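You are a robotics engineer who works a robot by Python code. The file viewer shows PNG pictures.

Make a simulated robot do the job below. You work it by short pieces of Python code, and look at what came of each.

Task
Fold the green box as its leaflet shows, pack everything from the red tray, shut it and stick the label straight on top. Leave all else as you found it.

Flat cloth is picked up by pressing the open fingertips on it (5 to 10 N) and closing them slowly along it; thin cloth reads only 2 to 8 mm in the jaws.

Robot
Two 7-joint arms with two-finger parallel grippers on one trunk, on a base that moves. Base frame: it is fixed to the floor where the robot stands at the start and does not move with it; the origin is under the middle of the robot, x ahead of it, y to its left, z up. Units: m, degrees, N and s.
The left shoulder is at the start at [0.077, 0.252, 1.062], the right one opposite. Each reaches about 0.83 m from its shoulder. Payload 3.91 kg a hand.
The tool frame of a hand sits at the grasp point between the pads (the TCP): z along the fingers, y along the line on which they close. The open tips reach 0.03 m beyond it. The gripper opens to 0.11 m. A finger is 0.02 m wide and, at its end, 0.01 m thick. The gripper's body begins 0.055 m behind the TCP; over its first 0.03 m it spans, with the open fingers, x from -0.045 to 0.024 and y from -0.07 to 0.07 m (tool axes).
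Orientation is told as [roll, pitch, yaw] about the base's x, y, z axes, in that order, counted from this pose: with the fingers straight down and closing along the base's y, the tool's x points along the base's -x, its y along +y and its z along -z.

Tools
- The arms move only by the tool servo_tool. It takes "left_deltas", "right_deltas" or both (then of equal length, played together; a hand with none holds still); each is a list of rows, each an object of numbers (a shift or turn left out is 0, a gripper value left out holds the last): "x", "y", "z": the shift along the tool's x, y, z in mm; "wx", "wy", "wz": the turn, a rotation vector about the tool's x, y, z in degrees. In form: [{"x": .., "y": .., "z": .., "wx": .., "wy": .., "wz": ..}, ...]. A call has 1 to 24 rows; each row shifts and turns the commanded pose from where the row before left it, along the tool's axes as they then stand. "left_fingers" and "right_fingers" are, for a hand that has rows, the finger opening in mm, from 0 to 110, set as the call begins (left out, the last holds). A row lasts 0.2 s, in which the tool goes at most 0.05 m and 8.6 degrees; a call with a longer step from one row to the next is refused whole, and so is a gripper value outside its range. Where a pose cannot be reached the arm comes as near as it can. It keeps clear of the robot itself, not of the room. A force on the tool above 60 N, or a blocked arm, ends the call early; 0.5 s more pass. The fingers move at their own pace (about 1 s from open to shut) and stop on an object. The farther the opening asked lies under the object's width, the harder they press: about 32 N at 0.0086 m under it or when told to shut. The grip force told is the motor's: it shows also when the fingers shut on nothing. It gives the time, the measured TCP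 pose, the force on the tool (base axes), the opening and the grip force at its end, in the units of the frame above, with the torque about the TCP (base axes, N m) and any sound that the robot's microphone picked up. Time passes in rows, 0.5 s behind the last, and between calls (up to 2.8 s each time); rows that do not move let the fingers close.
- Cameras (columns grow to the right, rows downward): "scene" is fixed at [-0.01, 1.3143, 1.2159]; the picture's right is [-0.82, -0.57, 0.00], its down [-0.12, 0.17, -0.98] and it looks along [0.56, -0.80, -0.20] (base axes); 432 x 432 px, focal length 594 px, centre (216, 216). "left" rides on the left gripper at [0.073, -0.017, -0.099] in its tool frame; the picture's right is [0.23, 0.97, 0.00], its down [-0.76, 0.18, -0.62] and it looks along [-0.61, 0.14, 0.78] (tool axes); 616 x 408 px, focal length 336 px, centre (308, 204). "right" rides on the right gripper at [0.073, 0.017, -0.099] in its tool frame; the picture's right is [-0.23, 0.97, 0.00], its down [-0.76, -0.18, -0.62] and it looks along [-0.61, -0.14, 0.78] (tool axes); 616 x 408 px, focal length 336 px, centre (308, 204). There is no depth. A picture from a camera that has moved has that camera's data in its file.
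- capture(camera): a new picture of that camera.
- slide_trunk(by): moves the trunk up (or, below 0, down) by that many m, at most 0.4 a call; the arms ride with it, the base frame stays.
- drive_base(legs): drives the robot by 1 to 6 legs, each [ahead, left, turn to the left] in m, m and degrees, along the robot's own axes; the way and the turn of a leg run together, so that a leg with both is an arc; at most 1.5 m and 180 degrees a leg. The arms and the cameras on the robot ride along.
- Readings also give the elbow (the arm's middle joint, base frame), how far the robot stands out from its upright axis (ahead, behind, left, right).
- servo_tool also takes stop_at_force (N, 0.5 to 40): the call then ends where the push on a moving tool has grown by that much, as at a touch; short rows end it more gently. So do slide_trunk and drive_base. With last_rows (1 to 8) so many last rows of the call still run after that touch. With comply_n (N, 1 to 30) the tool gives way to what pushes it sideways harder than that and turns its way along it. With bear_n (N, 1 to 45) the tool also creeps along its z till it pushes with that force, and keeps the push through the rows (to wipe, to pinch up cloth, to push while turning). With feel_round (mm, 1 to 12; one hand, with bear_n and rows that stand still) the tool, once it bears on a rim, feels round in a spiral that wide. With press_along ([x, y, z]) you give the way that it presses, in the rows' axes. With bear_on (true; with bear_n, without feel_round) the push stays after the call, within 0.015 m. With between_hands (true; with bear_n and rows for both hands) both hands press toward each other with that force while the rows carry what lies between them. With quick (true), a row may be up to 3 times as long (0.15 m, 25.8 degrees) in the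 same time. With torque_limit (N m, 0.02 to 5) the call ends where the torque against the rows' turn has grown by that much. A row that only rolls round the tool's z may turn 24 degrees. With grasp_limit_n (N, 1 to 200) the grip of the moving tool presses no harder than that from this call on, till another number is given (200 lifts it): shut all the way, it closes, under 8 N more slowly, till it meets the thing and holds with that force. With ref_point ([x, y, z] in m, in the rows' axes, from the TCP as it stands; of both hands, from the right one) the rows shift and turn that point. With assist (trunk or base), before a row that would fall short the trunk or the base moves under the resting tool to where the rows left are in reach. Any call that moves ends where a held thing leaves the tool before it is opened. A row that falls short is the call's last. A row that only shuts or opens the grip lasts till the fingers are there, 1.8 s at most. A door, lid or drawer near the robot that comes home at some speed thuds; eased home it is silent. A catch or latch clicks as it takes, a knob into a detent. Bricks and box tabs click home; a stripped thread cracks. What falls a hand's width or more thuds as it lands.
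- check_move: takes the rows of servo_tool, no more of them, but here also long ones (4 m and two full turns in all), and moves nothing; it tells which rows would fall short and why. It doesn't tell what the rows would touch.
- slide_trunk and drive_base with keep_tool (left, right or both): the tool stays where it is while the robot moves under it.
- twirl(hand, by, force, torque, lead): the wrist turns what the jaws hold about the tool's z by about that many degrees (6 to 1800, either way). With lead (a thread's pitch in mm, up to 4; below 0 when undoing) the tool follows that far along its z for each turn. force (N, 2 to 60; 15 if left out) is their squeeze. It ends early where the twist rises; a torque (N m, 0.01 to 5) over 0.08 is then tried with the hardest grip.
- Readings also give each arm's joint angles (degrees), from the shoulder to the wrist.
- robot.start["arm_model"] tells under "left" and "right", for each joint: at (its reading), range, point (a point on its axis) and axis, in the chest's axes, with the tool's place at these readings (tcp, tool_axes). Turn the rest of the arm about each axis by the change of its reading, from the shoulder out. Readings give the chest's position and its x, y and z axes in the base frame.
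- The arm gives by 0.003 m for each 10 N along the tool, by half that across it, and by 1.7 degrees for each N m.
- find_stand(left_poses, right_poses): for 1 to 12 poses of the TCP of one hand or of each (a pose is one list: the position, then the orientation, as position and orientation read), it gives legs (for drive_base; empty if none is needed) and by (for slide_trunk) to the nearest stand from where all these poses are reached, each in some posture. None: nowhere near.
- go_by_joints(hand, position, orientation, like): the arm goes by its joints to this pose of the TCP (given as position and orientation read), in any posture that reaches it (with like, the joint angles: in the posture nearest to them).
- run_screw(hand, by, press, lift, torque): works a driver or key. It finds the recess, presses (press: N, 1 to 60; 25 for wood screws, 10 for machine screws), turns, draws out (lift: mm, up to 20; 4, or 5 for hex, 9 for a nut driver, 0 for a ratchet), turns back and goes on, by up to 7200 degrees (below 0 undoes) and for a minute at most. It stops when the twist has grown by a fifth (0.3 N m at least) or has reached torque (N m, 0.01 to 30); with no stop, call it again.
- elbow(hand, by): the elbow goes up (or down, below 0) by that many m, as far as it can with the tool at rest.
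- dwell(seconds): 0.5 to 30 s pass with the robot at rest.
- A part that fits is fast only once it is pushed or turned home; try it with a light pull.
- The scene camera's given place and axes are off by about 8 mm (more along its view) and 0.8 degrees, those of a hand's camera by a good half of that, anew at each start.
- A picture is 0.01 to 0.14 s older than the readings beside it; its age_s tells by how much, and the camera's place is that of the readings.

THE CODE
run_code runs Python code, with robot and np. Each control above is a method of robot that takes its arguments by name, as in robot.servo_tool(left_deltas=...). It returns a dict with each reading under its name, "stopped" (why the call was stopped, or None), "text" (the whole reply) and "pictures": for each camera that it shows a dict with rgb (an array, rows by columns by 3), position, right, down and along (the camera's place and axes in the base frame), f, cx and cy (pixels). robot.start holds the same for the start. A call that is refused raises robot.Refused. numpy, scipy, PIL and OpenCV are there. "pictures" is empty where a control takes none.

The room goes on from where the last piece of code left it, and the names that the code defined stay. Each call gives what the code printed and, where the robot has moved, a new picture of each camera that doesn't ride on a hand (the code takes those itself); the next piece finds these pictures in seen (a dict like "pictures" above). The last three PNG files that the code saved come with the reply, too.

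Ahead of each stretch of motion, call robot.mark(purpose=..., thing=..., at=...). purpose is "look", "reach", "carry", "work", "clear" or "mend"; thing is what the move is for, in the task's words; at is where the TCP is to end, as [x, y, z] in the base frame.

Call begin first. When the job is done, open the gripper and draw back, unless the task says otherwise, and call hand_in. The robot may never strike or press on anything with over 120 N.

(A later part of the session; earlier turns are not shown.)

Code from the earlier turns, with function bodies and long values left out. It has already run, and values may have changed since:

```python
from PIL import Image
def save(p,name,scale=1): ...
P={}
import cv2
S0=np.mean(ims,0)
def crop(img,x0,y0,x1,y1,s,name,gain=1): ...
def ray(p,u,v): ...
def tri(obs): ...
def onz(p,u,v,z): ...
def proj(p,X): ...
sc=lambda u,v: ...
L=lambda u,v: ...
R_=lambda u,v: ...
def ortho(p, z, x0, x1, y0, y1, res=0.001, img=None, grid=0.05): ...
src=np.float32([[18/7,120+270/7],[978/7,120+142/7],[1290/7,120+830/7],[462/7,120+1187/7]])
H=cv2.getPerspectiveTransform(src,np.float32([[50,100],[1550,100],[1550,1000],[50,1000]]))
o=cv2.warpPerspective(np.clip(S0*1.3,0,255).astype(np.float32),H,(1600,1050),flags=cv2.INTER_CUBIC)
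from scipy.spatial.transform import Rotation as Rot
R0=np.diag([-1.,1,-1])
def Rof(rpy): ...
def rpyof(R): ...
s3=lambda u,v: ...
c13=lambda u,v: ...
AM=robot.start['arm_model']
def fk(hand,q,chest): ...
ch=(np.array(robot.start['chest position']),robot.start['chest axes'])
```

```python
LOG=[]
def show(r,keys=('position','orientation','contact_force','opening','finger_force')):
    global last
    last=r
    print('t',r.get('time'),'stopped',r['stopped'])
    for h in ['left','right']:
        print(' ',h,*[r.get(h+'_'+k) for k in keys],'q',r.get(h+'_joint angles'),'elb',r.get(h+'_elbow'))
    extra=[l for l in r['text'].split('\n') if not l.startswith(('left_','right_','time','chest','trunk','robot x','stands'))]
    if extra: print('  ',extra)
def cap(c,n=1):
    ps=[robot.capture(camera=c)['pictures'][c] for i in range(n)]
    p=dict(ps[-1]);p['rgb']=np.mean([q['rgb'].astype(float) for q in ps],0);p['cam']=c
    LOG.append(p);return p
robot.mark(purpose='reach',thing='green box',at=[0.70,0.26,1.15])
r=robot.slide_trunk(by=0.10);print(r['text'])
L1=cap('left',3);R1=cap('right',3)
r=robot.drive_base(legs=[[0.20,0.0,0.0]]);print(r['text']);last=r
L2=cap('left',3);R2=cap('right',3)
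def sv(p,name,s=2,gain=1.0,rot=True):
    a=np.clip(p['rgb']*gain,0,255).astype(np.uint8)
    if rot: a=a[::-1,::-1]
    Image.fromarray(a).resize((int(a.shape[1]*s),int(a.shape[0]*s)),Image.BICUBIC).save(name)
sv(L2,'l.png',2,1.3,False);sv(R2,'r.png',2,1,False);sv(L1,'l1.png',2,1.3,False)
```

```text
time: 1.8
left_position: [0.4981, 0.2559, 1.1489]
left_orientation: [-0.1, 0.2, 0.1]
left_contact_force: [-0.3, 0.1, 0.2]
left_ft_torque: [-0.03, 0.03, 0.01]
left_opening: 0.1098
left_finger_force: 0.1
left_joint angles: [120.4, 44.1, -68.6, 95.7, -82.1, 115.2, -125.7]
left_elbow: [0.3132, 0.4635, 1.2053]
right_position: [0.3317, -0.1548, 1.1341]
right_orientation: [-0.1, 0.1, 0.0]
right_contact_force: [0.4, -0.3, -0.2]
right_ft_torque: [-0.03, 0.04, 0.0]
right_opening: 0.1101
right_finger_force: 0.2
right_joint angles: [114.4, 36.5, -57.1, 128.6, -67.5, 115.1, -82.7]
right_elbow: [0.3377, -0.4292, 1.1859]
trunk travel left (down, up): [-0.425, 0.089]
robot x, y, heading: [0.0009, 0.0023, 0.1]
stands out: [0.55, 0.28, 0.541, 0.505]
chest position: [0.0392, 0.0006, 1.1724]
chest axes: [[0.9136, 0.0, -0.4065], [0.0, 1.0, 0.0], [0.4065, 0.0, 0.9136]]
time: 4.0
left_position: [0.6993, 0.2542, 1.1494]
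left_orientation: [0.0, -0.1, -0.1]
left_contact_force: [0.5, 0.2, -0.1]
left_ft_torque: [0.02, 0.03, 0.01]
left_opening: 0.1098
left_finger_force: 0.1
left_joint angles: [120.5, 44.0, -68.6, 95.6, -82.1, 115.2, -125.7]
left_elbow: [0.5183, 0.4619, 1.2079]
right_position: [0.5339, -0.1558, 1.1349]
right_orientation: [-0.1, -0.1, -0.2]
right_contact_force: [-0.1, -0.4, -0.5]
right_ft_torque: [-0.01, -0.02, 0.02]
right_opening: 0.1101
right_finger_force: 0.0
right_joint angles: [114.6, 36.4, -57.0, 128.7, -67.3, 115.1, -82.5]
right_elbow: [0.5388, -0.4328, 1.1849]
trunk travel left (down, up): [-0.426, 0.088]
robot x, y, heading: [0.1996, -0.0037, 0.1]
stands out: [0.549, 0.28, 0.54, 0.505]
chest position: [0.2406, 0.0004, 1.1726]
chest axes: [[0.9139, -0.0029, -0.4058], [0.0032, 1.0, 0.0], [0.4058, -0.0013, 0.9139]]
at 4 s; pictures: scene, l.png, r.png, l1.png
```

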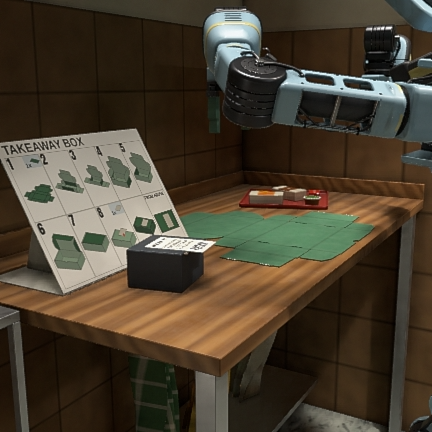

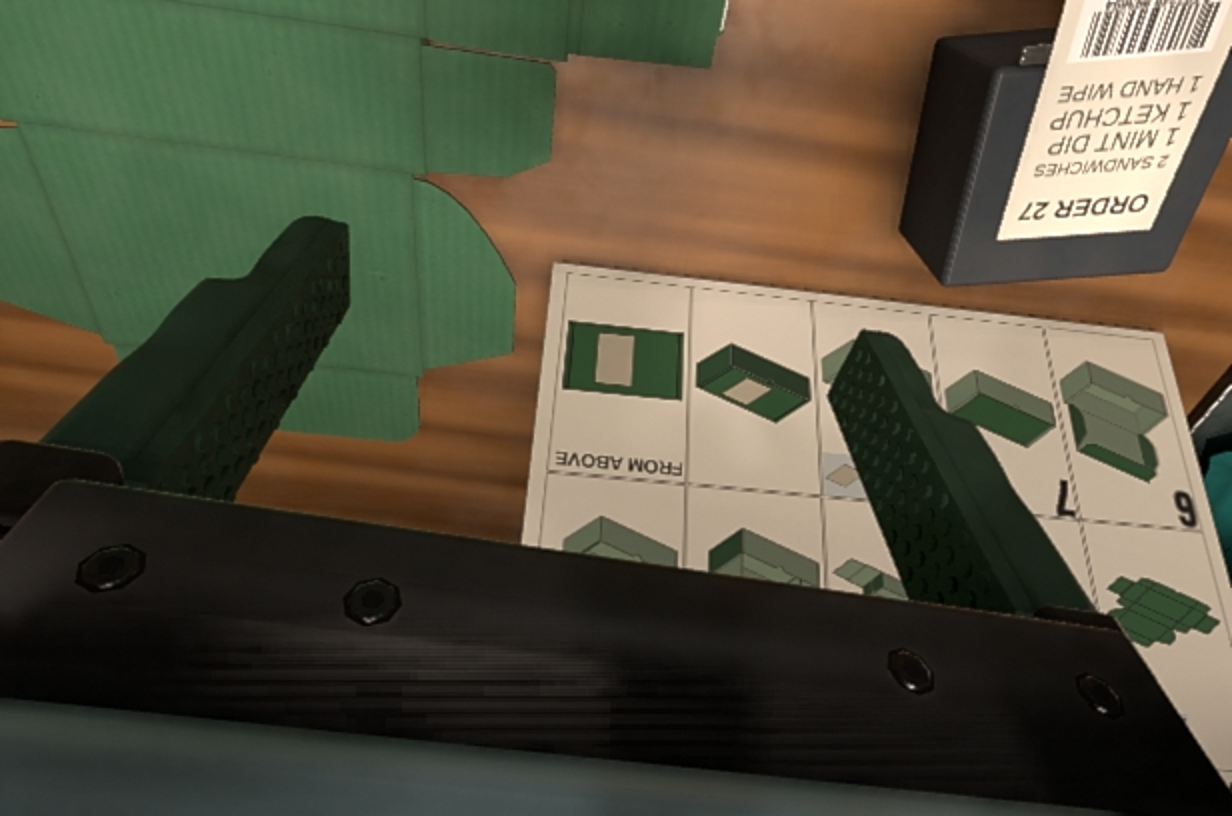

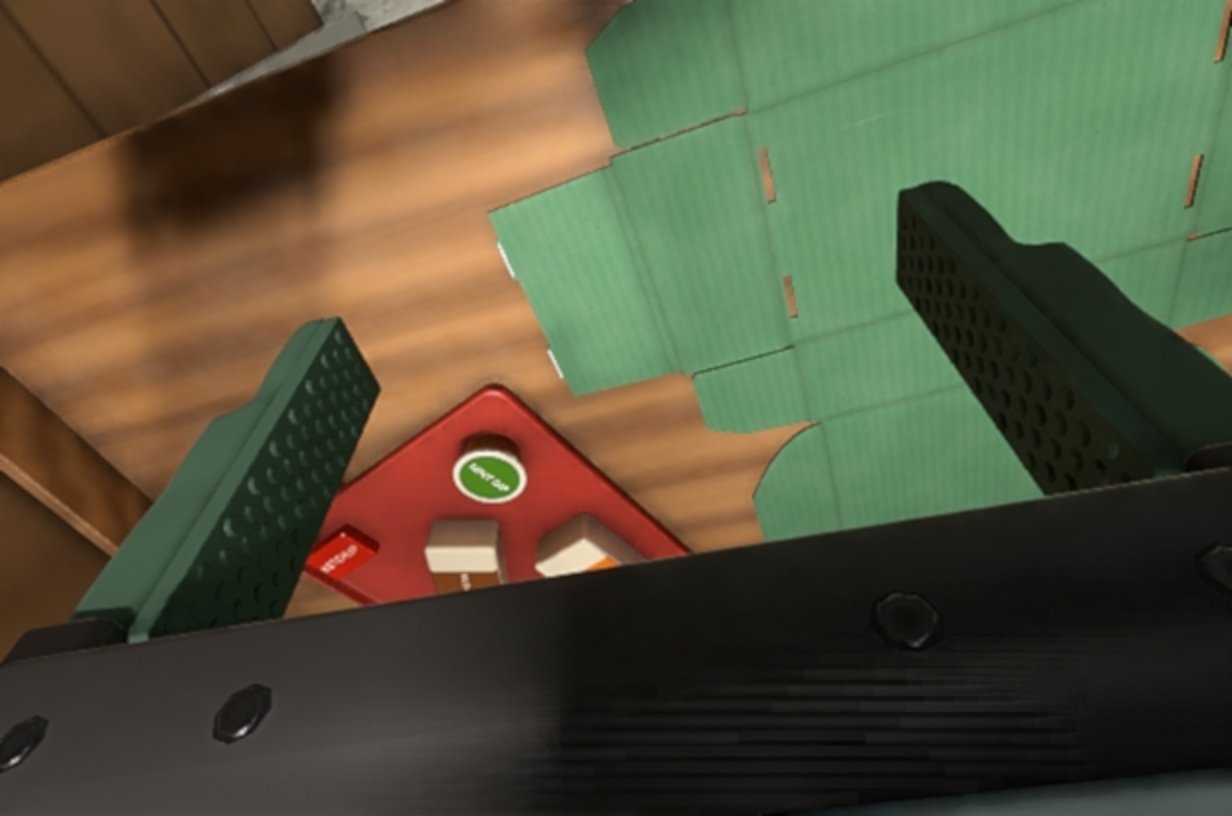

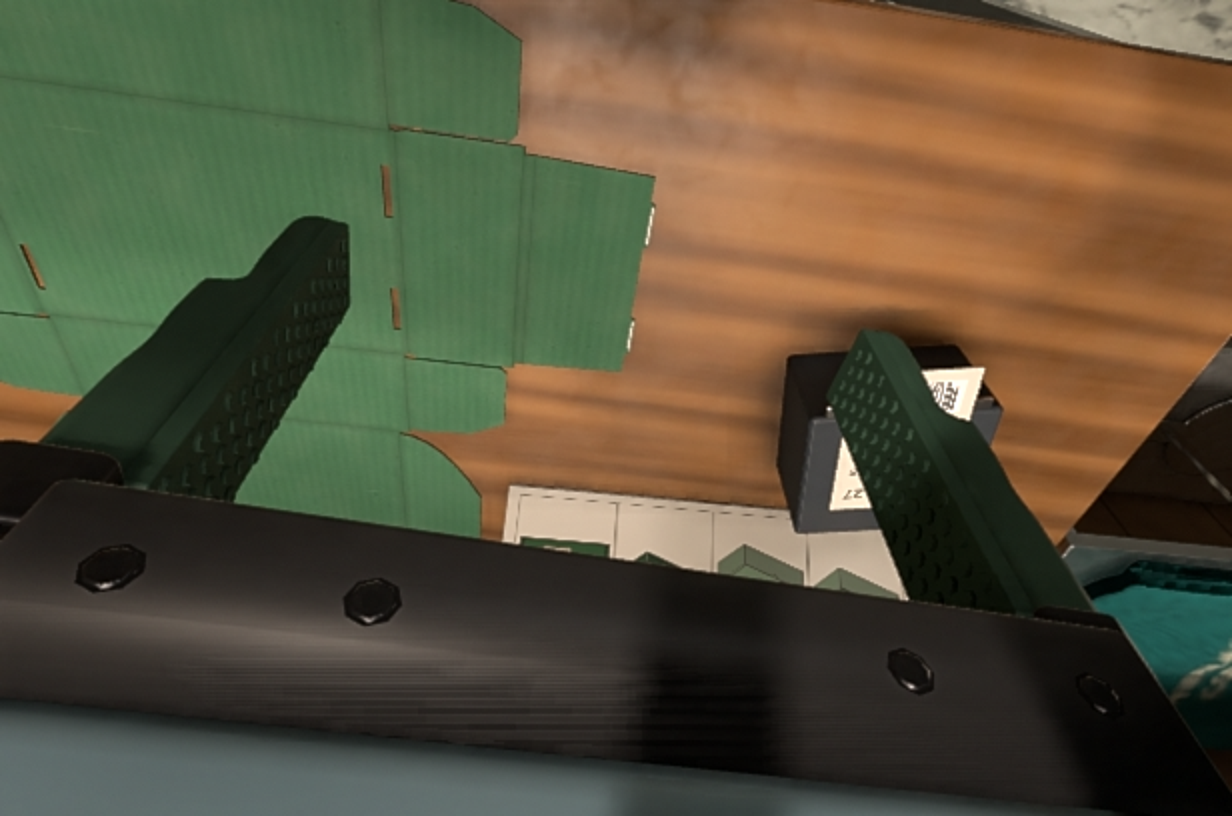

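```python
Image.fromarray(ortho(L1,0.871,0.44,0.86,-0.15,0.35,0.0004,img=L1['rgb']*1.5)).save('a.png')
Image.fromarray(ortho(L2,0.871,0.62,1.04,-0.18,0.34,0.0004,img=L2['rgb']*1.5)).save('b.png')
Image.fromarray(ortho(R2,0.871,0.46,0.92,-0.36,0.2,0.0004)).save('c.png')
```

```text
at 4 s; pictures: a.png, b.png, c.png
```

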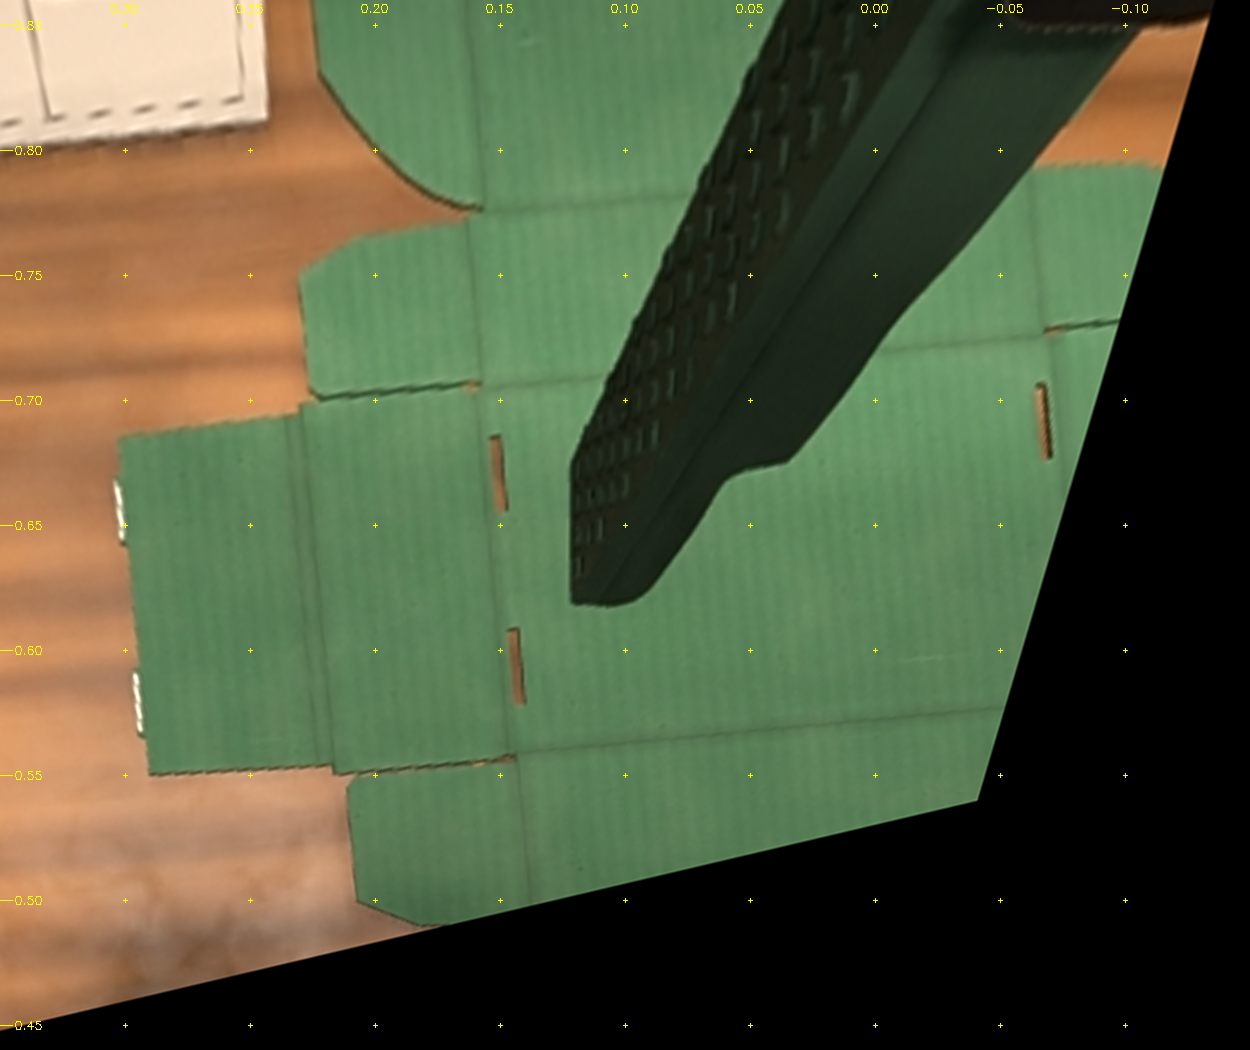

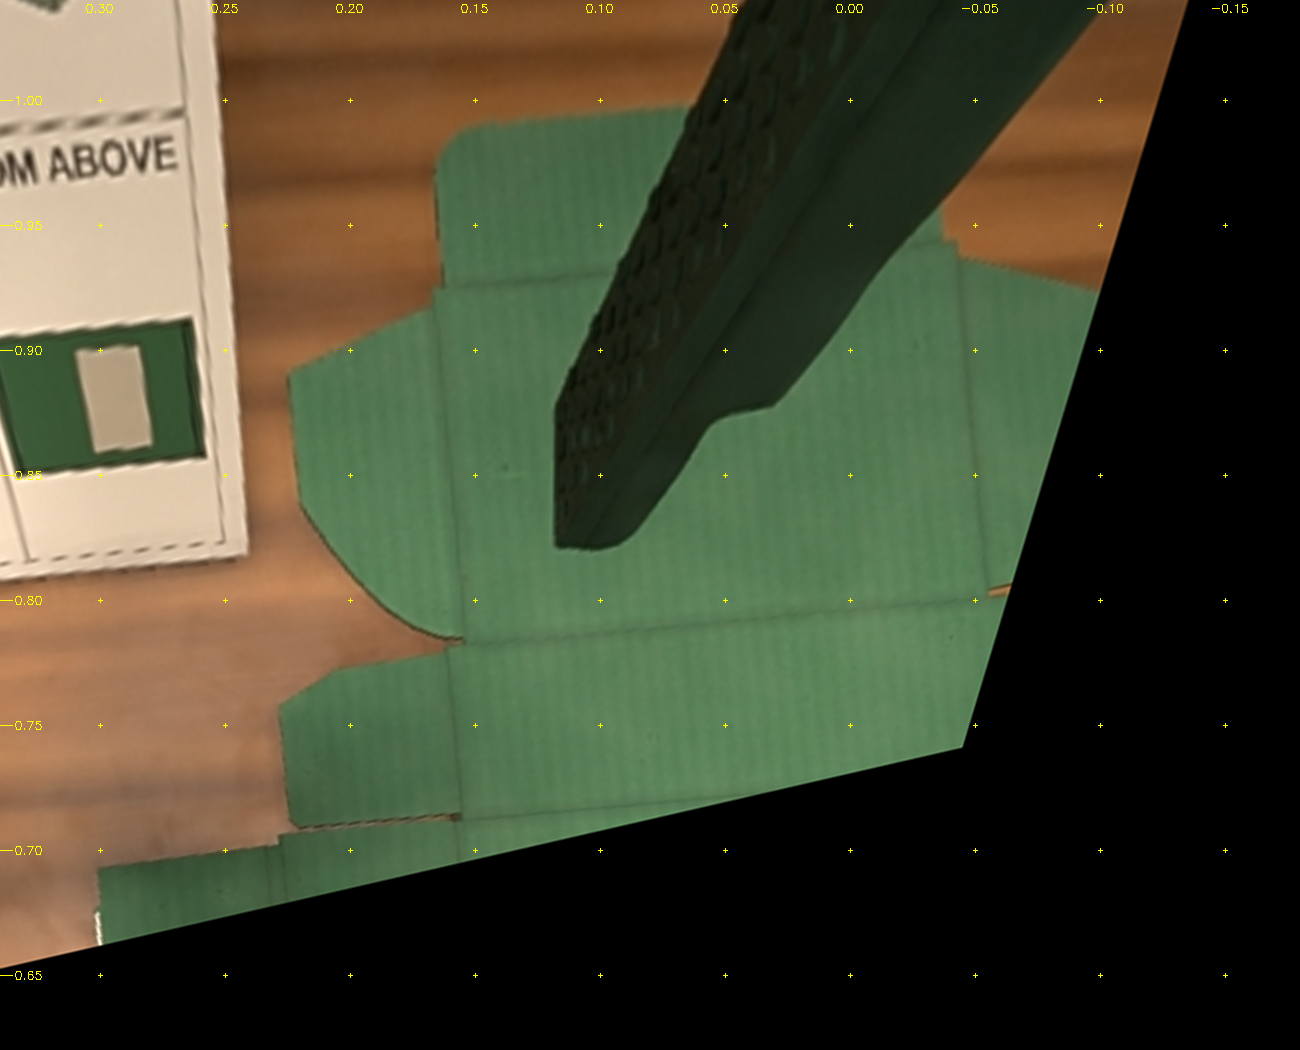

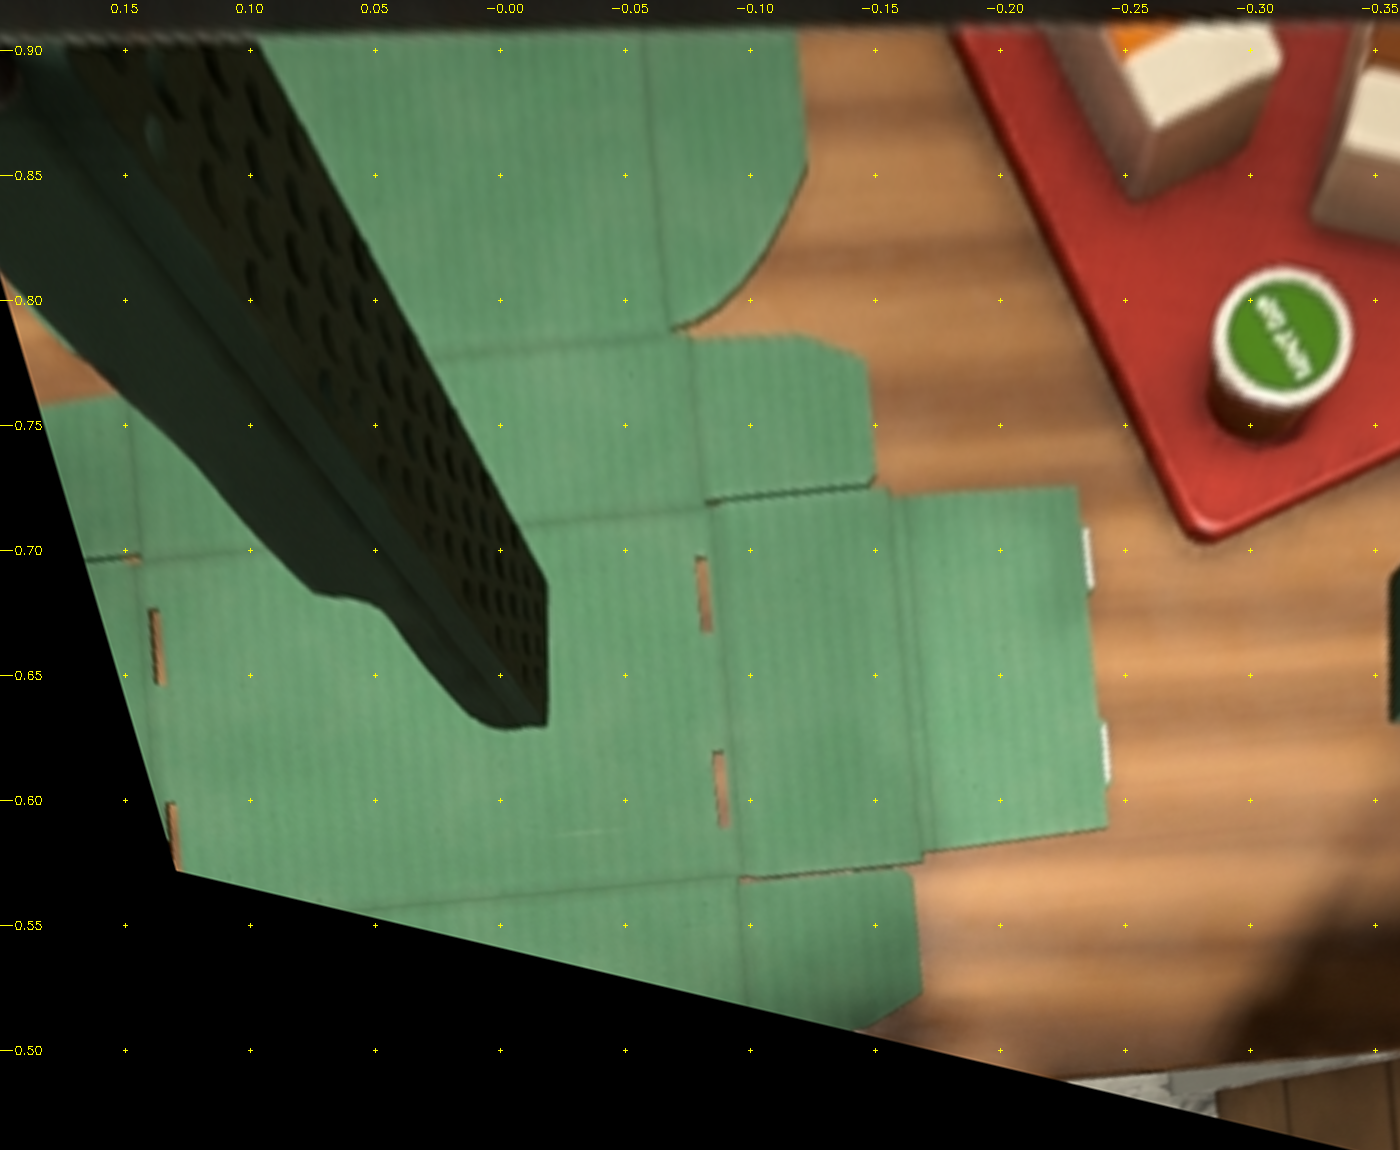

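```python
from scipy.optimize import least_squares
L0=dict(P['left'],cam='left');Rr0=dict(P['right'],cam='right');SC=dict(P['scene'],cam='scene',rgb=S0)
def o2p(p,x1,y1,res,c,r): return proj(p,np.array([x1-r*res,y1-c*res,0.871]))
OBS=[]
def addo(p,x1,y1,res,d):
    for k,(c,r) in d.items(): OBS.append((p,k,o2p(p,x1,y1,res,c,r)))
# key: (name, su, sv)
addo(L0,.9,.7,.0006,{('in',1,1):(664,368),('in',-1,1):(683,589),('out',1,1):(781,347),('out',-1,1):(803,589),('slot',1,1):(912,392),('ear',-1,1):(818,672),('ear',1,1):(782,264),('cor',1,1):(900,334),('cor',-1,1):(923,579)})
addo(L1,.86,.35,.0004,{('in',1,1):(119,437),('in',-1,1):(150,775),('out',1,1):(300,404),('out',-1,1):(333,774),('slot',1,1):(498,473),('slot',-1,1):(516,666),('slot',1,-1):(1044,421),('cor',1,1):(481,386),('cor',-1,1):(516,757),('cor',1,-1):(1046,331),('ear',-1,1):(357,901),('ear',1,1):(299,274),('ear2',1,1):(354,240),('dn',1,1):(318,73),('dr',1,1):(484,208)})
addo(L2,1.04,.34,.0004,{('in',1,1):(98,870),('out',1,1):(279,836),('cor',1,1):(461,818),('ear',1,1):(279,707),('ear2',1,1):(334,671),('dn',1,1):(300,505),('df',1,1):(288,375),('dr',1,1):(465,640),('lid',1,1):(434,290),('lid',1,-1):(957,240),('dr',1,-1):(988,594)})
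addo(R2,.92,.2,.0004,{('slot',1,1):(157,647),('slot',1,-1):(704,594),('slot',-1,-1):(721,789),('cor',1,1):(141,559),('cor',1,-1):(706,502),('cor',-1,-1):(739,879),('out',1,-1):(888,488),('out',-1,-1):(923,862),('in',1,-1):(1077,486),('in',-1,-1):(1108,827),('ear',-1,-1):(922,992),('ear',1,-1):(866,359),('ear2',1,-1):(807,336),('dn',1,-1):(807,170),('dr',1,-1):(671,329)})
for k,(u,v) in {('ear',-1,-1):(390,459),('ear2',-1,-1):(500,382),('out',-1,-1):(437,642),('in',-1,-1):(97,739),('cor',-1,-1):(808,558)}.items(): OBS.append((Rr0,k,np.array([270+u/6,160+v/6])))
for k,(u,v) in {('in',-1,1):(655,580),('in',1,1):(300,522),('in',-1,-1):(1135,279),('in',1,-1):(846,251),('slot',1,1):(563,433),('slot',-1,1):(760,461),('slot',1,-1):(785,317),('slot',-1,-1):(958,337),('cor',-1,1):(848,472),('cor',-1,-1):(1047,346),('dr',1,-1):(563,294),('dr',1,1):(325,400)}.items(): OBS.append((SC,k,np.array([170+u/6,170+v/6])))
CAMT={'left':(np.array([0.073,-0.017,-0.099]),),'right':(np.array([0.073,0.017,-0.099]),)}
def camtool(h,r,p):
    Rt=Rof(r[h+'_orientation']);t=np.array(r[h+'_position'])
    return dict(position=Rt.T@(p['position']-t),right=Rt.T@p['right'],down=Rt.T@p['down'],along=Rt.T@p['along'],f=p['f'],cx=p['cx'],cy=p['cy'],cam=h)
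CT={h:camtool(h,robot.start,P[h]) for h in ['left','right']}
print(CT)
for h in CT:
    print(h,2*proj(CT[h],np.array([[.01,-.055,.03],[-.01,-.055,.03],[.01,.055,.03],[-.01,.055,.03]])))
a=np.hstack([cv2.resize(np.clip(L1['rgb'][95:175,120:200]*2.5,0,255),None,fx=8,fy=8,interpolation=cv2.INTER_CUBIC),cv2.resize(np.clip(L1['rgb'][150:230,400:480]*2.5,0,255),None,fx=8,fy=8,interpolation=cv2.INTER_CUBIC)])
b=np.hstack([cv2.resize(R2['rgb'][145:225,125:205]*1.3,None,fx=8,fy=8,interpolation=cv2.INTER_CUBIC),cv2.resize(R2['rgb'][80:160,430:510]*1.6,None,fx=8,fy=8,interpolation=cv2.INTER_CUBIC)])
Image.fromarray(np.clip(np.vstack([a,b]),0,255).astype(np.uint8)).save('a.png')
```

```text
{'left': {'position': array([ 0.074 , -0.0183, -0.099 ]), 'right': array([ 0.226 ,  0.9742, -0.0015]), 'down': array([-0.7606,  0.1754, -0.625 ]), 'along': array([-0.6086,  0.1424,  0.7806]), 'f': 335.8, 'cx': 308.0, 'cy': 204.0, 'cam': 'left'}, 'right': {'position': array([ 0.0725,  0.0173, -0.0982]), 'right': array([-0.2278,  0.9737, -0.0003]), 'down': array([-0.7614, -0.1783, -0.6232]), 'along': array([-0.6068, -0.1418,  0.782 ]), 'f': 335.8, 'cx': 308.0, 'cy': 204.0, 'cam': 'right'}}
left [[364.4168 216.2043]
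 [364.5989 301.8004]
 [870.0644 322.5204]
 [832.3056 391.8815]]
right [[361.7139 320.1499]
 [399.99   390.4843]
 [873.3899 210.67  ]
 [872.9493 297.7373]]
at 4 s; pictures: a.png
```

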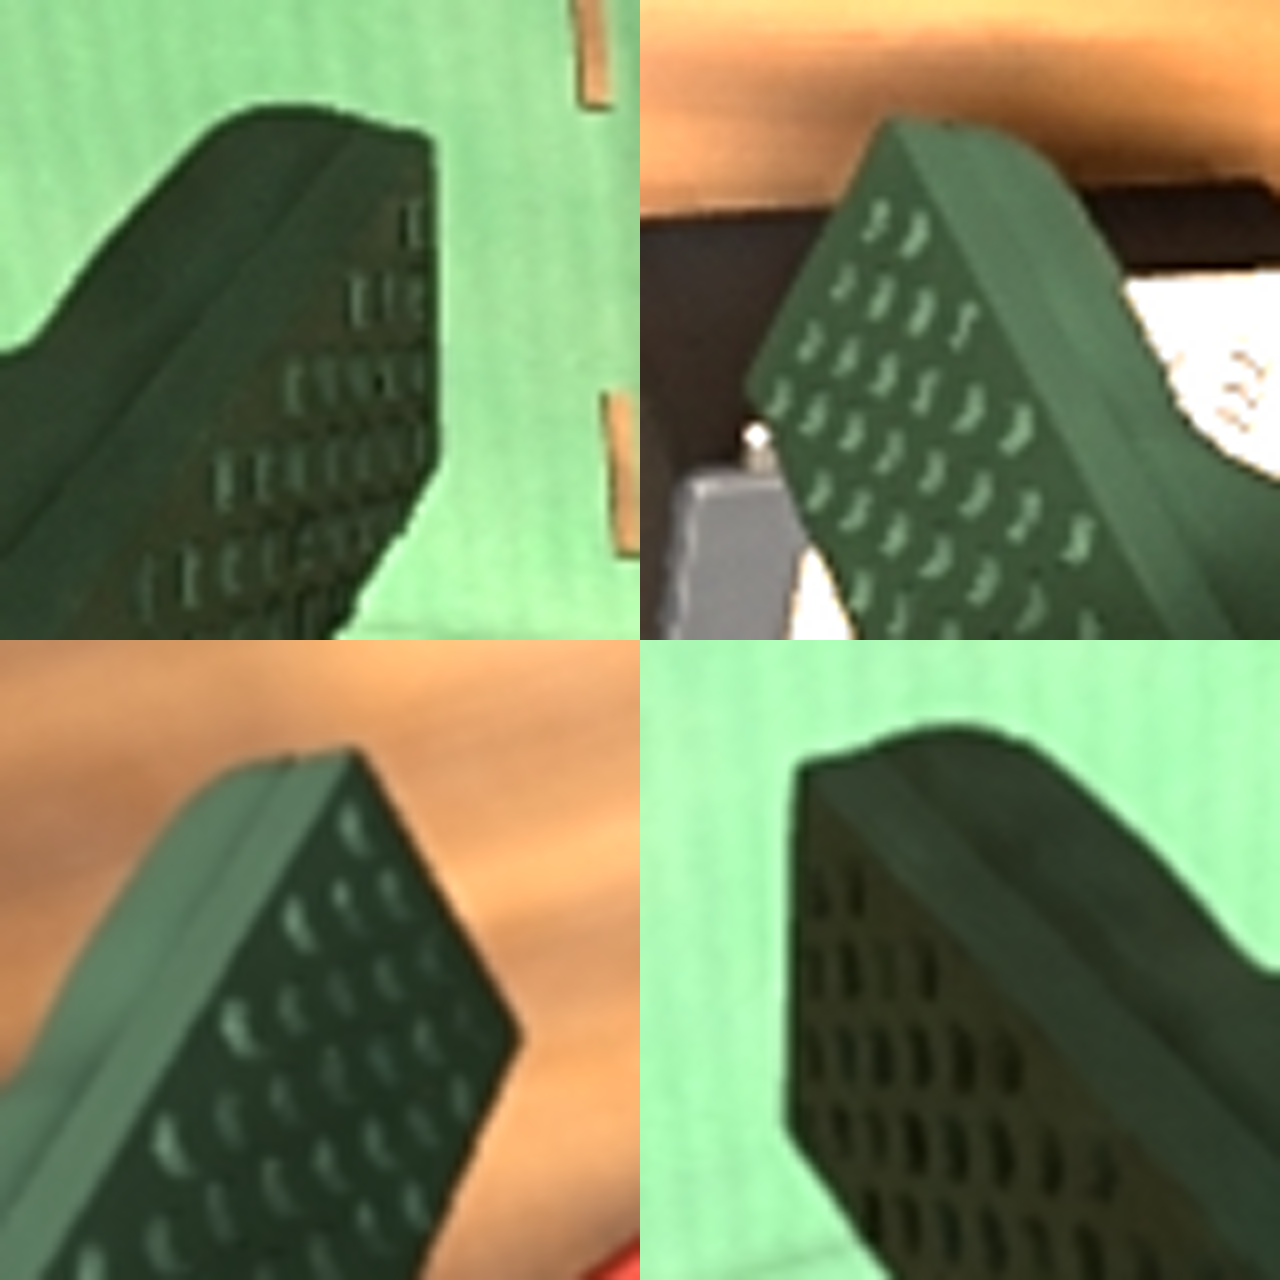

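```python
FING={'left':[((1,-1),(120+433/8,95+134/8)),((-1,-1),(120+441/8,95+465/8)),((1,1),(400+(890-640)/8,150+114/8)),((-1,1),(400+(745-640)/8,150+388/8))],
      'right':[((1,-1),(125+357/8,145+(746-640)/8)),((-1,-1),(125+524/8,145+(1040-640)/8)),((1,1),(430+(798-640)/8,80+(766-640)/8)),((-1,1),(430+(785-640)/8,80+(1128-640)/8))]}
def corr(p,c,e=None):
    C=np.stack([p['right'],p['down'],p['along']],1)
    U,_,Vt=np.linalg.svd(C);C=U@Vt
    c=np.array(c) if e is None else np.array(c)+e
    C2=C@Rot.from_rotvec(c[:3]).as_matrix()
    q=dict(p);q['position']=p['position']+C@c[3:6];q['right'],q['down'],q['along']=C2.T
    return q
names=sorted({k[0] for _,k,_ in OBS})
init={'in':(.067,.26),'out':(.074,.187),'slot':(.039,.11),'cor':(.074,.115),'ear':(.125,.18),'ear2':(.14,.16),'dn':(.205,.167),'df':(.26,.167),'dr':(.145,.105),'lid':(.285,.105)}
views=[L0,L1,L2,Rr0,R2]
def unpack(x):
    d={'pose':x[:4],'left':x[4:10],'right':x[10:16],'scene':x[16:22],'fing':x[22:25]}
    i=25
    for n in names: d[n]=x[i:i+2];i+=2
    d['e']=x[i:].reshape(-1,6);return d
def bw(pose,u,v,w=0):
    c,s=np.cos(pose[2]),np.sin(pose[2]);return np.array([pose[0]+c*u-s*v,pose[1]+s*u+c*v,pose[3]+w])
CTn={'left':dict(CT['left'],position=np.array([.073,-.0175,-.099]),right=np.array([.2278,.9737,0]),down=np.array([-.7614,.1783,-.6232]),along=np.array([-.6068,.1418,.782])),'right':dict(CT['right'],position=np.array([.073,.0175,-.099]))}
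def res(x):
    d=unpack(x);out=[]
    for p,k,uv in OBS:
        i=[j for j,q in enumerate(views) if q is p]
        q=corr(p,d[p['cam']],d['e'][i[0]] if i else None)
        out+=list((proj(q,bw(d['pose'],d[k[0]][0]*k[1],d[k[0]][1]*k[2]))-uv)/0.5)
    for h in FING:
        q=corr(CTn[h],d[h])
        for (sx,sy),uv in FING[h]: out+=list((proj(q,np.array([sx*d['fing'][0],sy*d['fing'][1],d['fing'][2]]))-uv)/0.7)
    for h,sr,st in [('left',.5,.004),('right',.5,.004),('scene',.8,.01)]:
        out+=list(d[h][:3]/np.radians(sr))+list(d[h][3:]/st)
    out+=list((d['fing']-[.01,.055,.03])/[.001,.0005,.001])
    out+=list((d['e']/([np.radians(.1)]*3+[.0007]*3)).ravel())
    return np.array(out)
x0=np.concatenate([[.64,.035,.085,.871],np.zeros(18),[.01,.055,.03]]+[init[n] for n in names]+[np.zeros(6*len(views))])
sol=least_squares(res,x0,loss='soft_l1',x_scale=0.01);D=unpack(sol.x)
cov=np.linalg.inv(sol.jac.T@sol.jac);print('sd pose',np.sqrt(np.diag(cov))[:4])
for k,v in D.items(): print(k,v)
print(np.degrees(D['pose'][2]),np.sqrt(np.mean(res(sol.x)**2)))
rr=res(sol.x)
for i,(p,k,uv) in enumerate(OBS):
    if np.abs(rr[2*i:2*i+2]).max()>2: print(p['cam'],k,rr[2*i:2*i+2]*.5)
print(rr[2*len(OBS):2*len(OBS)+16]*.7)
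```

```text
sd pose [0.0014 0.0006 0.0019 0.0022]
pose [0.6479 0.031  0.0871 0.8515]
left [-0.0001  0.0008  0.0055  0.0015 -0.0018  0.0007]
right [-0.0053  0.0081  0.0091 -0.0014 -0.0005  0.0124]
scene [-0.0093 -0.0072  0.0063 -0.0027  0.0045 -0.0038]
fing [0.0096 0.0552 0.0296]
cor [0.0781 0.1181]
df [0.2693 0.1731]
dn [0.2143 0.173 ]
dr [0.1515 0.1098]
ear [0.1313 0.1894]
ear2 [0.1438 0.1653]
in [0.0707 0.2709]
lid [0.299  0.1094]
out [0.0776 0.1943]
slot [0.0407 0.1142]
e [[-0.0006 -0.0003 -0.001  -0.0007  0.0003  0.0001]
 [ 0.0011 -0.0006  0.0016  0.0001 -0.0004 -0.0002]
 [-0.0006  0.0008 -0.0001  0.0003  0.0002  0.0005]
 [-0.001   0.0001 -0.0002 -0.      0.0003 -0.0001]
 [ 0.0009  0.0002 -0.0002 -0.     -0.0006 -0.0003]]
4.993021925124413 0.5646602394626696
[ 0.0179 -0.0582 -0.1891  0.0232  0.0572  0.3105  0.2074 -0.3988  0.0471 -0.1125  0.1561 -0.318  -0.21   -0.1021  0.038   0.7909]
at 4 s; pictures: none, as the robot has not moved
```

```python
CAL={k:D[k].copy() for k in ['left','right','scene']}
def cc(p): return corr(p,CAL[p['cam']])
ZT=0.851
ims=[ortho(cc(p),ZT,0.38,1.12,-0.66,0.74,0.001,img=p['rgb']*g) for p,g in [(SC,1.1),(L1,1.4),(R2,1.0),(L2,1.4),(Rr0,1)]]
Image.fromarray(np.vstack([ims[0],ims[1]])).save('a.png')
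Image.fromarray(np.vstack([ims[2],ims[3]])).save('b.png')
print('edge', onz(cc(Rr0),170,248.5,ZT),onz(cc(Rr0),467.5,172.5,ZT),onz(cc(L0),616,42.5,ZT),onz(cc(L0),325,0,ZT))
```

```text
edge [ 0.5059 -0.3581  0.851 ] [ 0.4786 -0.0277  0.851 ] [0.4319 0.5033 0.851 ] [0.4562 0.2629 0.851 ]
at 4 s; pictures: a.png, b.png
```

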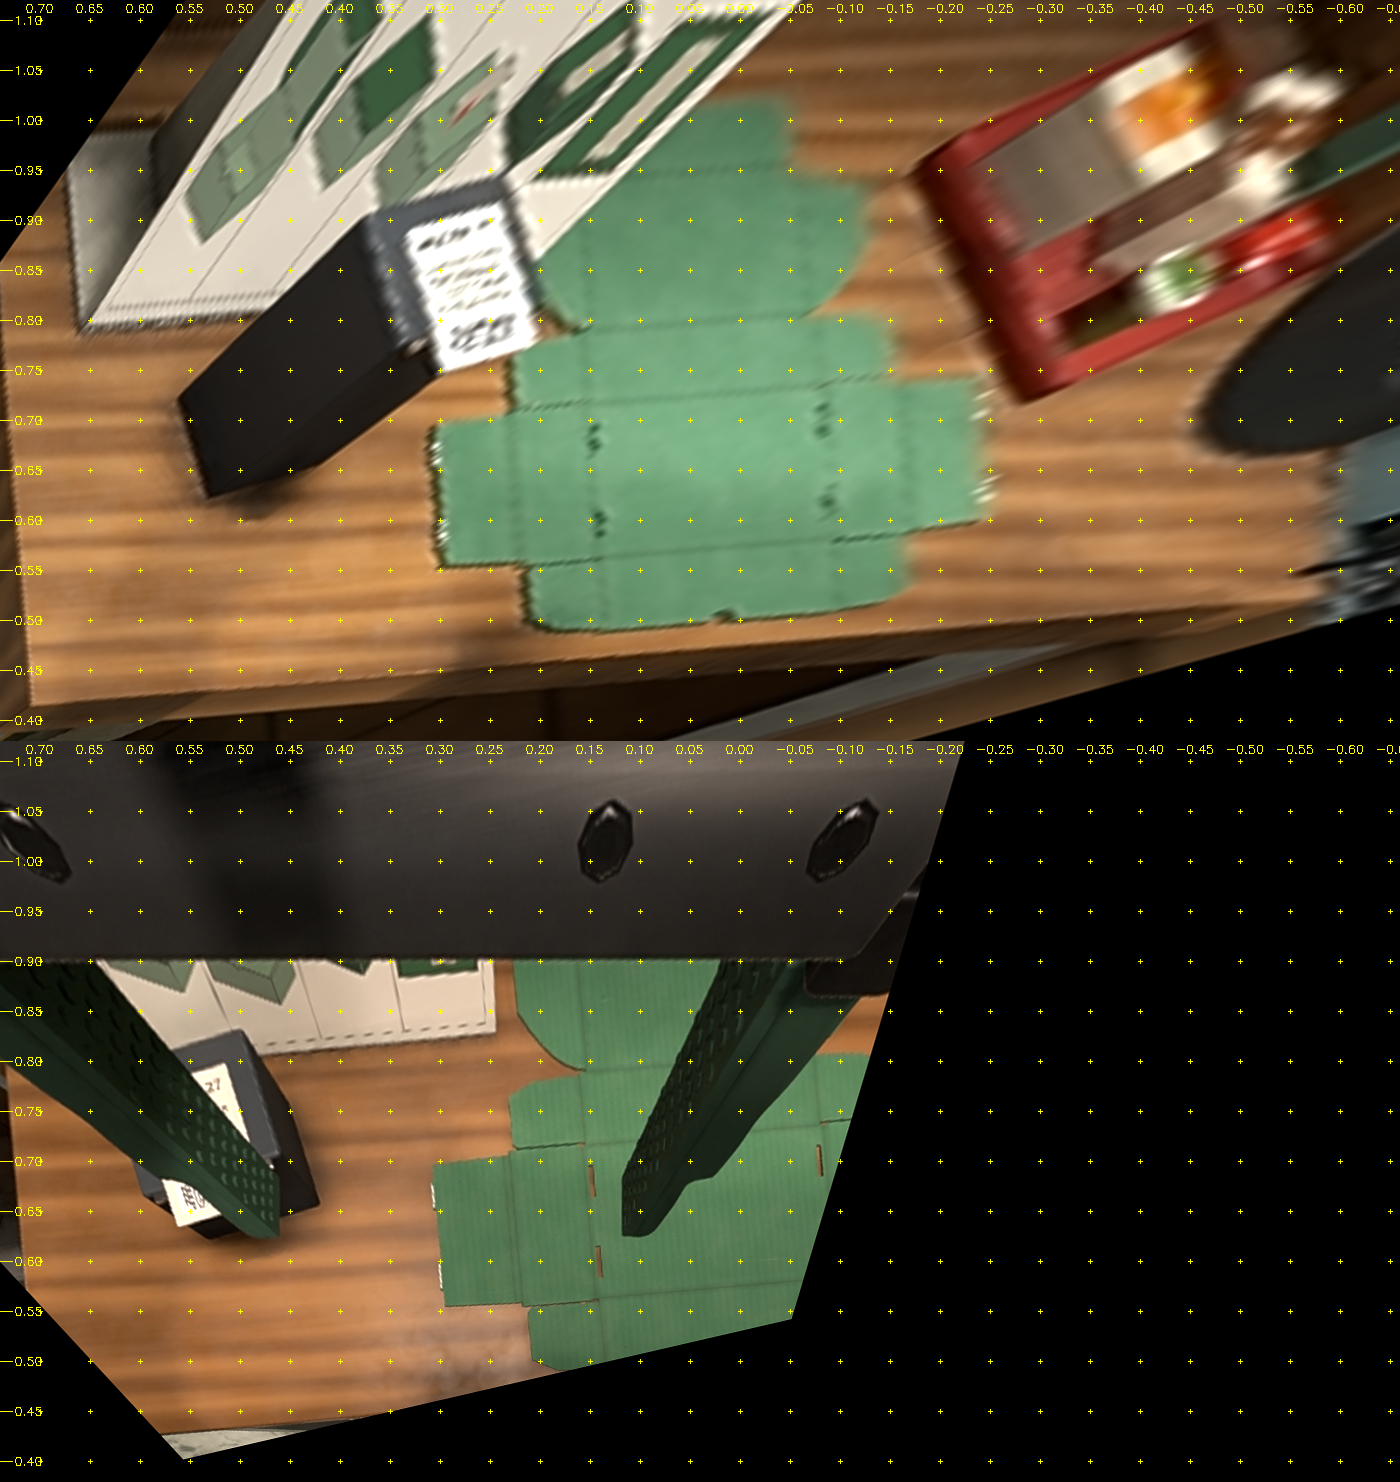

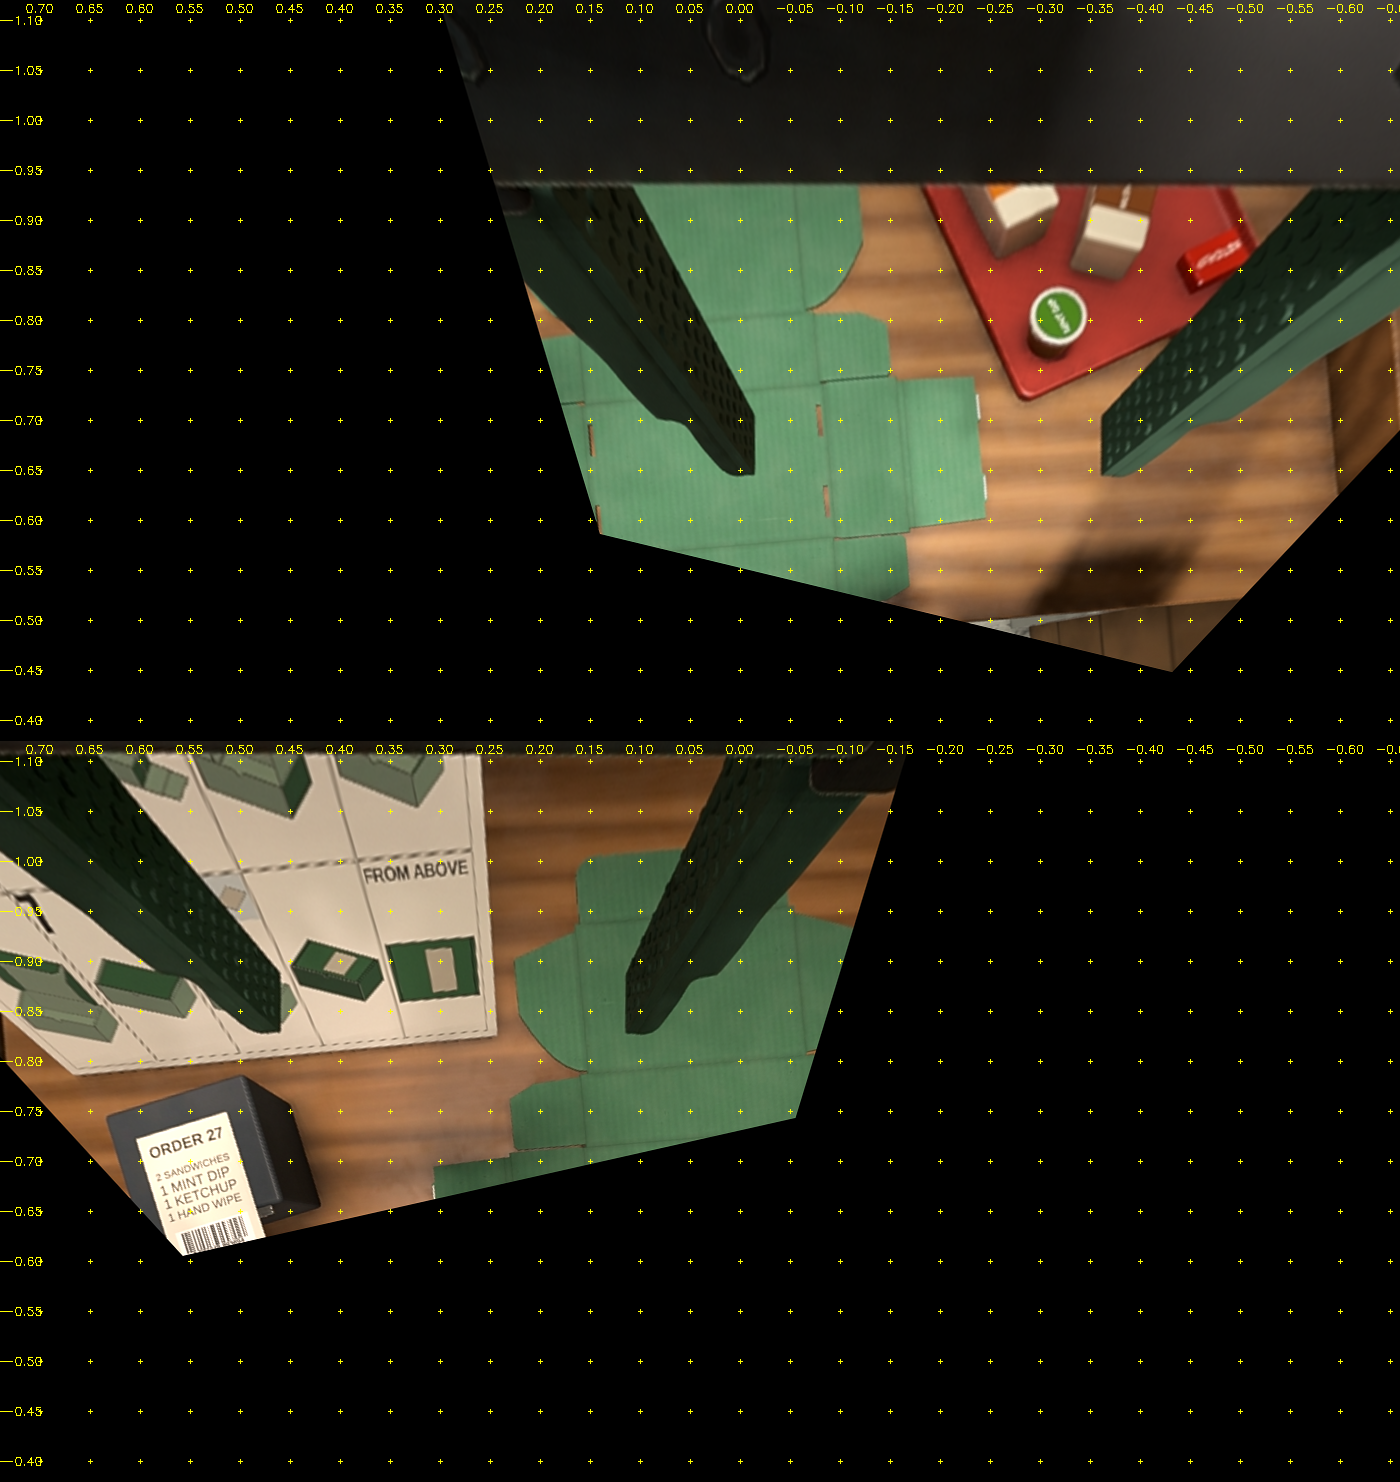

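```python
from scipy.spatial.transform import Slerp
from scipy.interpolate import CubicSpline, PchipInterpolator
BOX=np.array([D['pose'][0],D['pose'][1],D['pose'][2],D['pose'][3]-0.0007])
def Rz(d): return Rot.from_euler('z',d,degrees=True).as_matrix()
def Ry(d): return Rot.from_euler('y',d,degrees=True).as_matrix()
def Rx(d): return Rot.from_euler('x',d,degrees=True).as_matrix()
def RB(): return Rz(np.degrees(BOX[2]))
def W(u,v,w): return bw(BOX,u,v,w)
def toB(p): return RB().T@(np.array(p)-[BOX[0],BOX[1],BOX[3]])
def OB(yaw=0,tu=0,tv=0):
    "hand orientation in box frame: yaw about vertical, then fingers lean toward +u by tu, toward +v by tv"
    return RB()@Rx(tv)@Ry(-tu)@Rz(yaw)@R0
def cur(h,r=None):
    r=r or last
    return np.array(r[h+'_position'],float),Rof(r[h+'_orientation'])
def tipB(h,pt=(0,0,.03),r=None):
    p,Rm=cur(h,r);return toB(p+Rm@np.array(pt))
def at(Pw,Rm,pt=(0,0,.03)): return (np.array(Pw)-Rm@np.array(pt),Rm)
def rows_of(start,poses):
    p,Rm=start;out=[]
    for q,Q in poses:
        d=Rm.T@(q-p)*1000;w=np.degrees(Rot.from_matrix(Rm.T@Q).as_rotvec())
        out.append(dict(x=float(d[0]),y=float(d[1]),z=float(d[2]),wx=float(w[0]),wy=float(w[1]),wz=float(w[2])))
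        p,Rm=q,Q
    return out
def path(start,wps,step=0.04,rstep=8.0,n=None,ease=True,smooth=True):
    ps=np.array([start[0]]+[w[0] for w in wps]);Rs=Rot.from_matrix([start[1]]+[w[1] for w in wps])
    c=[0]
    for i in range(len(wps)):
        c.append(c[-1]+max(np.linalg.norm(ps[i+1]-ps[i])/step,np.degrees((Rs[i].inv()*Rs[i+1]).magnitude())/rstep,1e-3))
    c=np.array(c);sl=Slerp(c,Rs)
    f=PchipInterpolator(c,ps) if (smooth and len(wps)>1) else (lambda t:np.stack([np.interp(t,c,ps[:,k]) for k in range(3)],-1))
    N=n or max(1,int(np.ceil(c[-1]-1e-6))+(1 if ease and c[-1]>2 else 0))
    while True:
        w=np.ones(N)
        if ease and N>3: w[0]=w[-1]=0.5
        t=np.clip(np.cumsum(w)/w.sum()*c[-1],0,c[-1])
        out=[(f(x),sl(x).as_matrix()) for x in t]
        rw=rows_of(start,out)
        if max(np.linalg.norm([r['x'],r['y'],r['z']]) for r in rw)<49.5 and max(np.linalg.norm([r['wx'],r['wy'],r['wz']]) for r in rw)<8.5: return out
        N+=1
def both(Lw,Rw,**k):
    a=path(cur('left'),Lw,**k);b=path(cur('right'),Rw,**k);n=max(len(a),len(b))
    for i in range(5):
        a=path(cur('left'),Lw,n=n,**k);b=path(cur('right'),Rw,n=n,**k)
        if len(a)==len(b): break
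        n=max(len(a),len(b))
    return a,b
def mkargs(left,right,sl=None,sr=None):
    a={}
    if left is not None: a['left_deltas']=rows_of(sl or cur('left'),left)
    if right is not None: a['right_deltas']=rows_of(sr or cur('right'),right)
    if left is not None and right is not None:
        n=max(len(left),len(right))
        for k in a: a[k]=a[k]+[{'x':0.0}]*(n-len(a[k]))
    return a
def chk(left=None,right=None):
    r=robot.check_move(**mkargs(left,right));print(r['text'][:900]);return r
def run(left=None,right=None,sl=None,sr=None,**k):
    r=robot.servo_tool(**mkargs(left,right,sl,sr),**k);show(r)
    for h,pp in [('left',left),('right',right)]:
        if pp is not None:
            p,Rm=cur(h);print('  ',h,'err mm',np.round(RB().T@(p-pp[-1][0])*1000,1),'deg',np.round(np.degrees(Rot.from_matrix(Rm@pp[-1][1].T).as_rotvec()),1),'tipB',np.round(tipB(h),4),'F_B',np.round(RB().T@r[h+'_contact_force'],1))
    return r
def ik(h,pose,q0,chest,w=0.02):
    lo,hi=np.array(AM[h]['range']).T
    def f(q):
        p,Rm,_=fk(h,q,chest)
        return np.concatenate([(p-pose[0])*100,Rot.from_matrix(Rm@pose[1].T).as_rotvec()*30,(q-q0)*w*0.1])
    s=least_squares(f,np.clip(q0,lo+.1,hi-.1),bounds=(lo,hi));p,Rm,pts=fk(h,s.x,chest)
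    return s.x,np.linalg.norm(p-pose[0]),np.degrees(Rot.from_matrix(Rm@pose[1].T).magnitude()),pts[3]
def chest(r=None):
    r=r or last;return (np.array(r['chest position']),r['chest axes'])
def iktrack(h,poses,every=3):
    q=np.array(last[h+'_joint angles'],float)
    for i,ps in enumerate(poses):
        q,e,er,el=ik(h,ps,q,chest())
        if i%every==0 or i==len(poses)-1 or e>0.002: print(i,np.round(q),round(e,4),round(er,1),np.round(el,2))
Lw=[at(W(0.01,0.07,0.03),OB(-90))]
Rw=[at(W(-0.16,-0.07,0.08),OB(90))]
a,b=both(Lw,Rw);print(len(a));chk(a,b);iktrack('left',a,5);iktrack('right',b,5)
o,d=ray(cc(SC),430,385)
for y in [0.3,0.2,0.1,0,-.1]: print(o+d*(y-o[1])/d[1])
```

```text
13
left hand would fall short: row 10, 11, 12, 13 (row 10: joint 7 at its end (1 is at the shoulder); short by 0.006 m and 2.0 degrees; another posture of the arm reaches the last pose; with assist the robot looks for a place from which the rows are in reach)
0 [ 119.   44.  -69.   98.  -82.  114. -128.] 0.0 0.0 [0.52 0.46 1.2 ]
5 [ 109.   40.  -73.  107.  -89.  105. -152.] 0.0 0.0 [0.53 0.45 1.15]
9 [ 116.   35.  -95.  110.  -90.   86. -172.] 0.0026 0.6 [0.55 0.42 1.17]
10 [ 122.   32. -106.  112.  -90.   77. -172.] 0.0125 3.1 [0.56 0.4  1.2 ]
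11 [ 129.   26. -118.  114.  -90.   66. -172.] 0.0204 5.3 [0.56 0.37 1.23]
12 [ 133.   22. -124.  115.  -90.   59. -172.] 0.0235 6.3 [0.57 0.35 1.25]
0 [113.  36. -57. 129. -68. 115. -86.] 0.0 0.0 [ 0.54 -0.43  1.18]
5 [ 103.   29.  -62.  134.  -81.  113. -118.] 0.0 0.0 [ 0.56 -0.39  1.12]
10 [  96.   22.  -73.  134.  -95.  109. -154.] 0.0 0.0 [ 0.56 -0.35  1.08]
12 [  95.   20.  -76.  133.  -99.  107. -166.] 0.0 0.0 [ 0.56 -0.34  1.07]
[0.2409 0.3    0.6839]
[0.2655 0.2    0.6321]
[0.2902 0.1    0.5802]
[0.3148 0.     0.5284]
[ 0.3395 -0.1     0.4766]
at 4 s; pictures: scene
```

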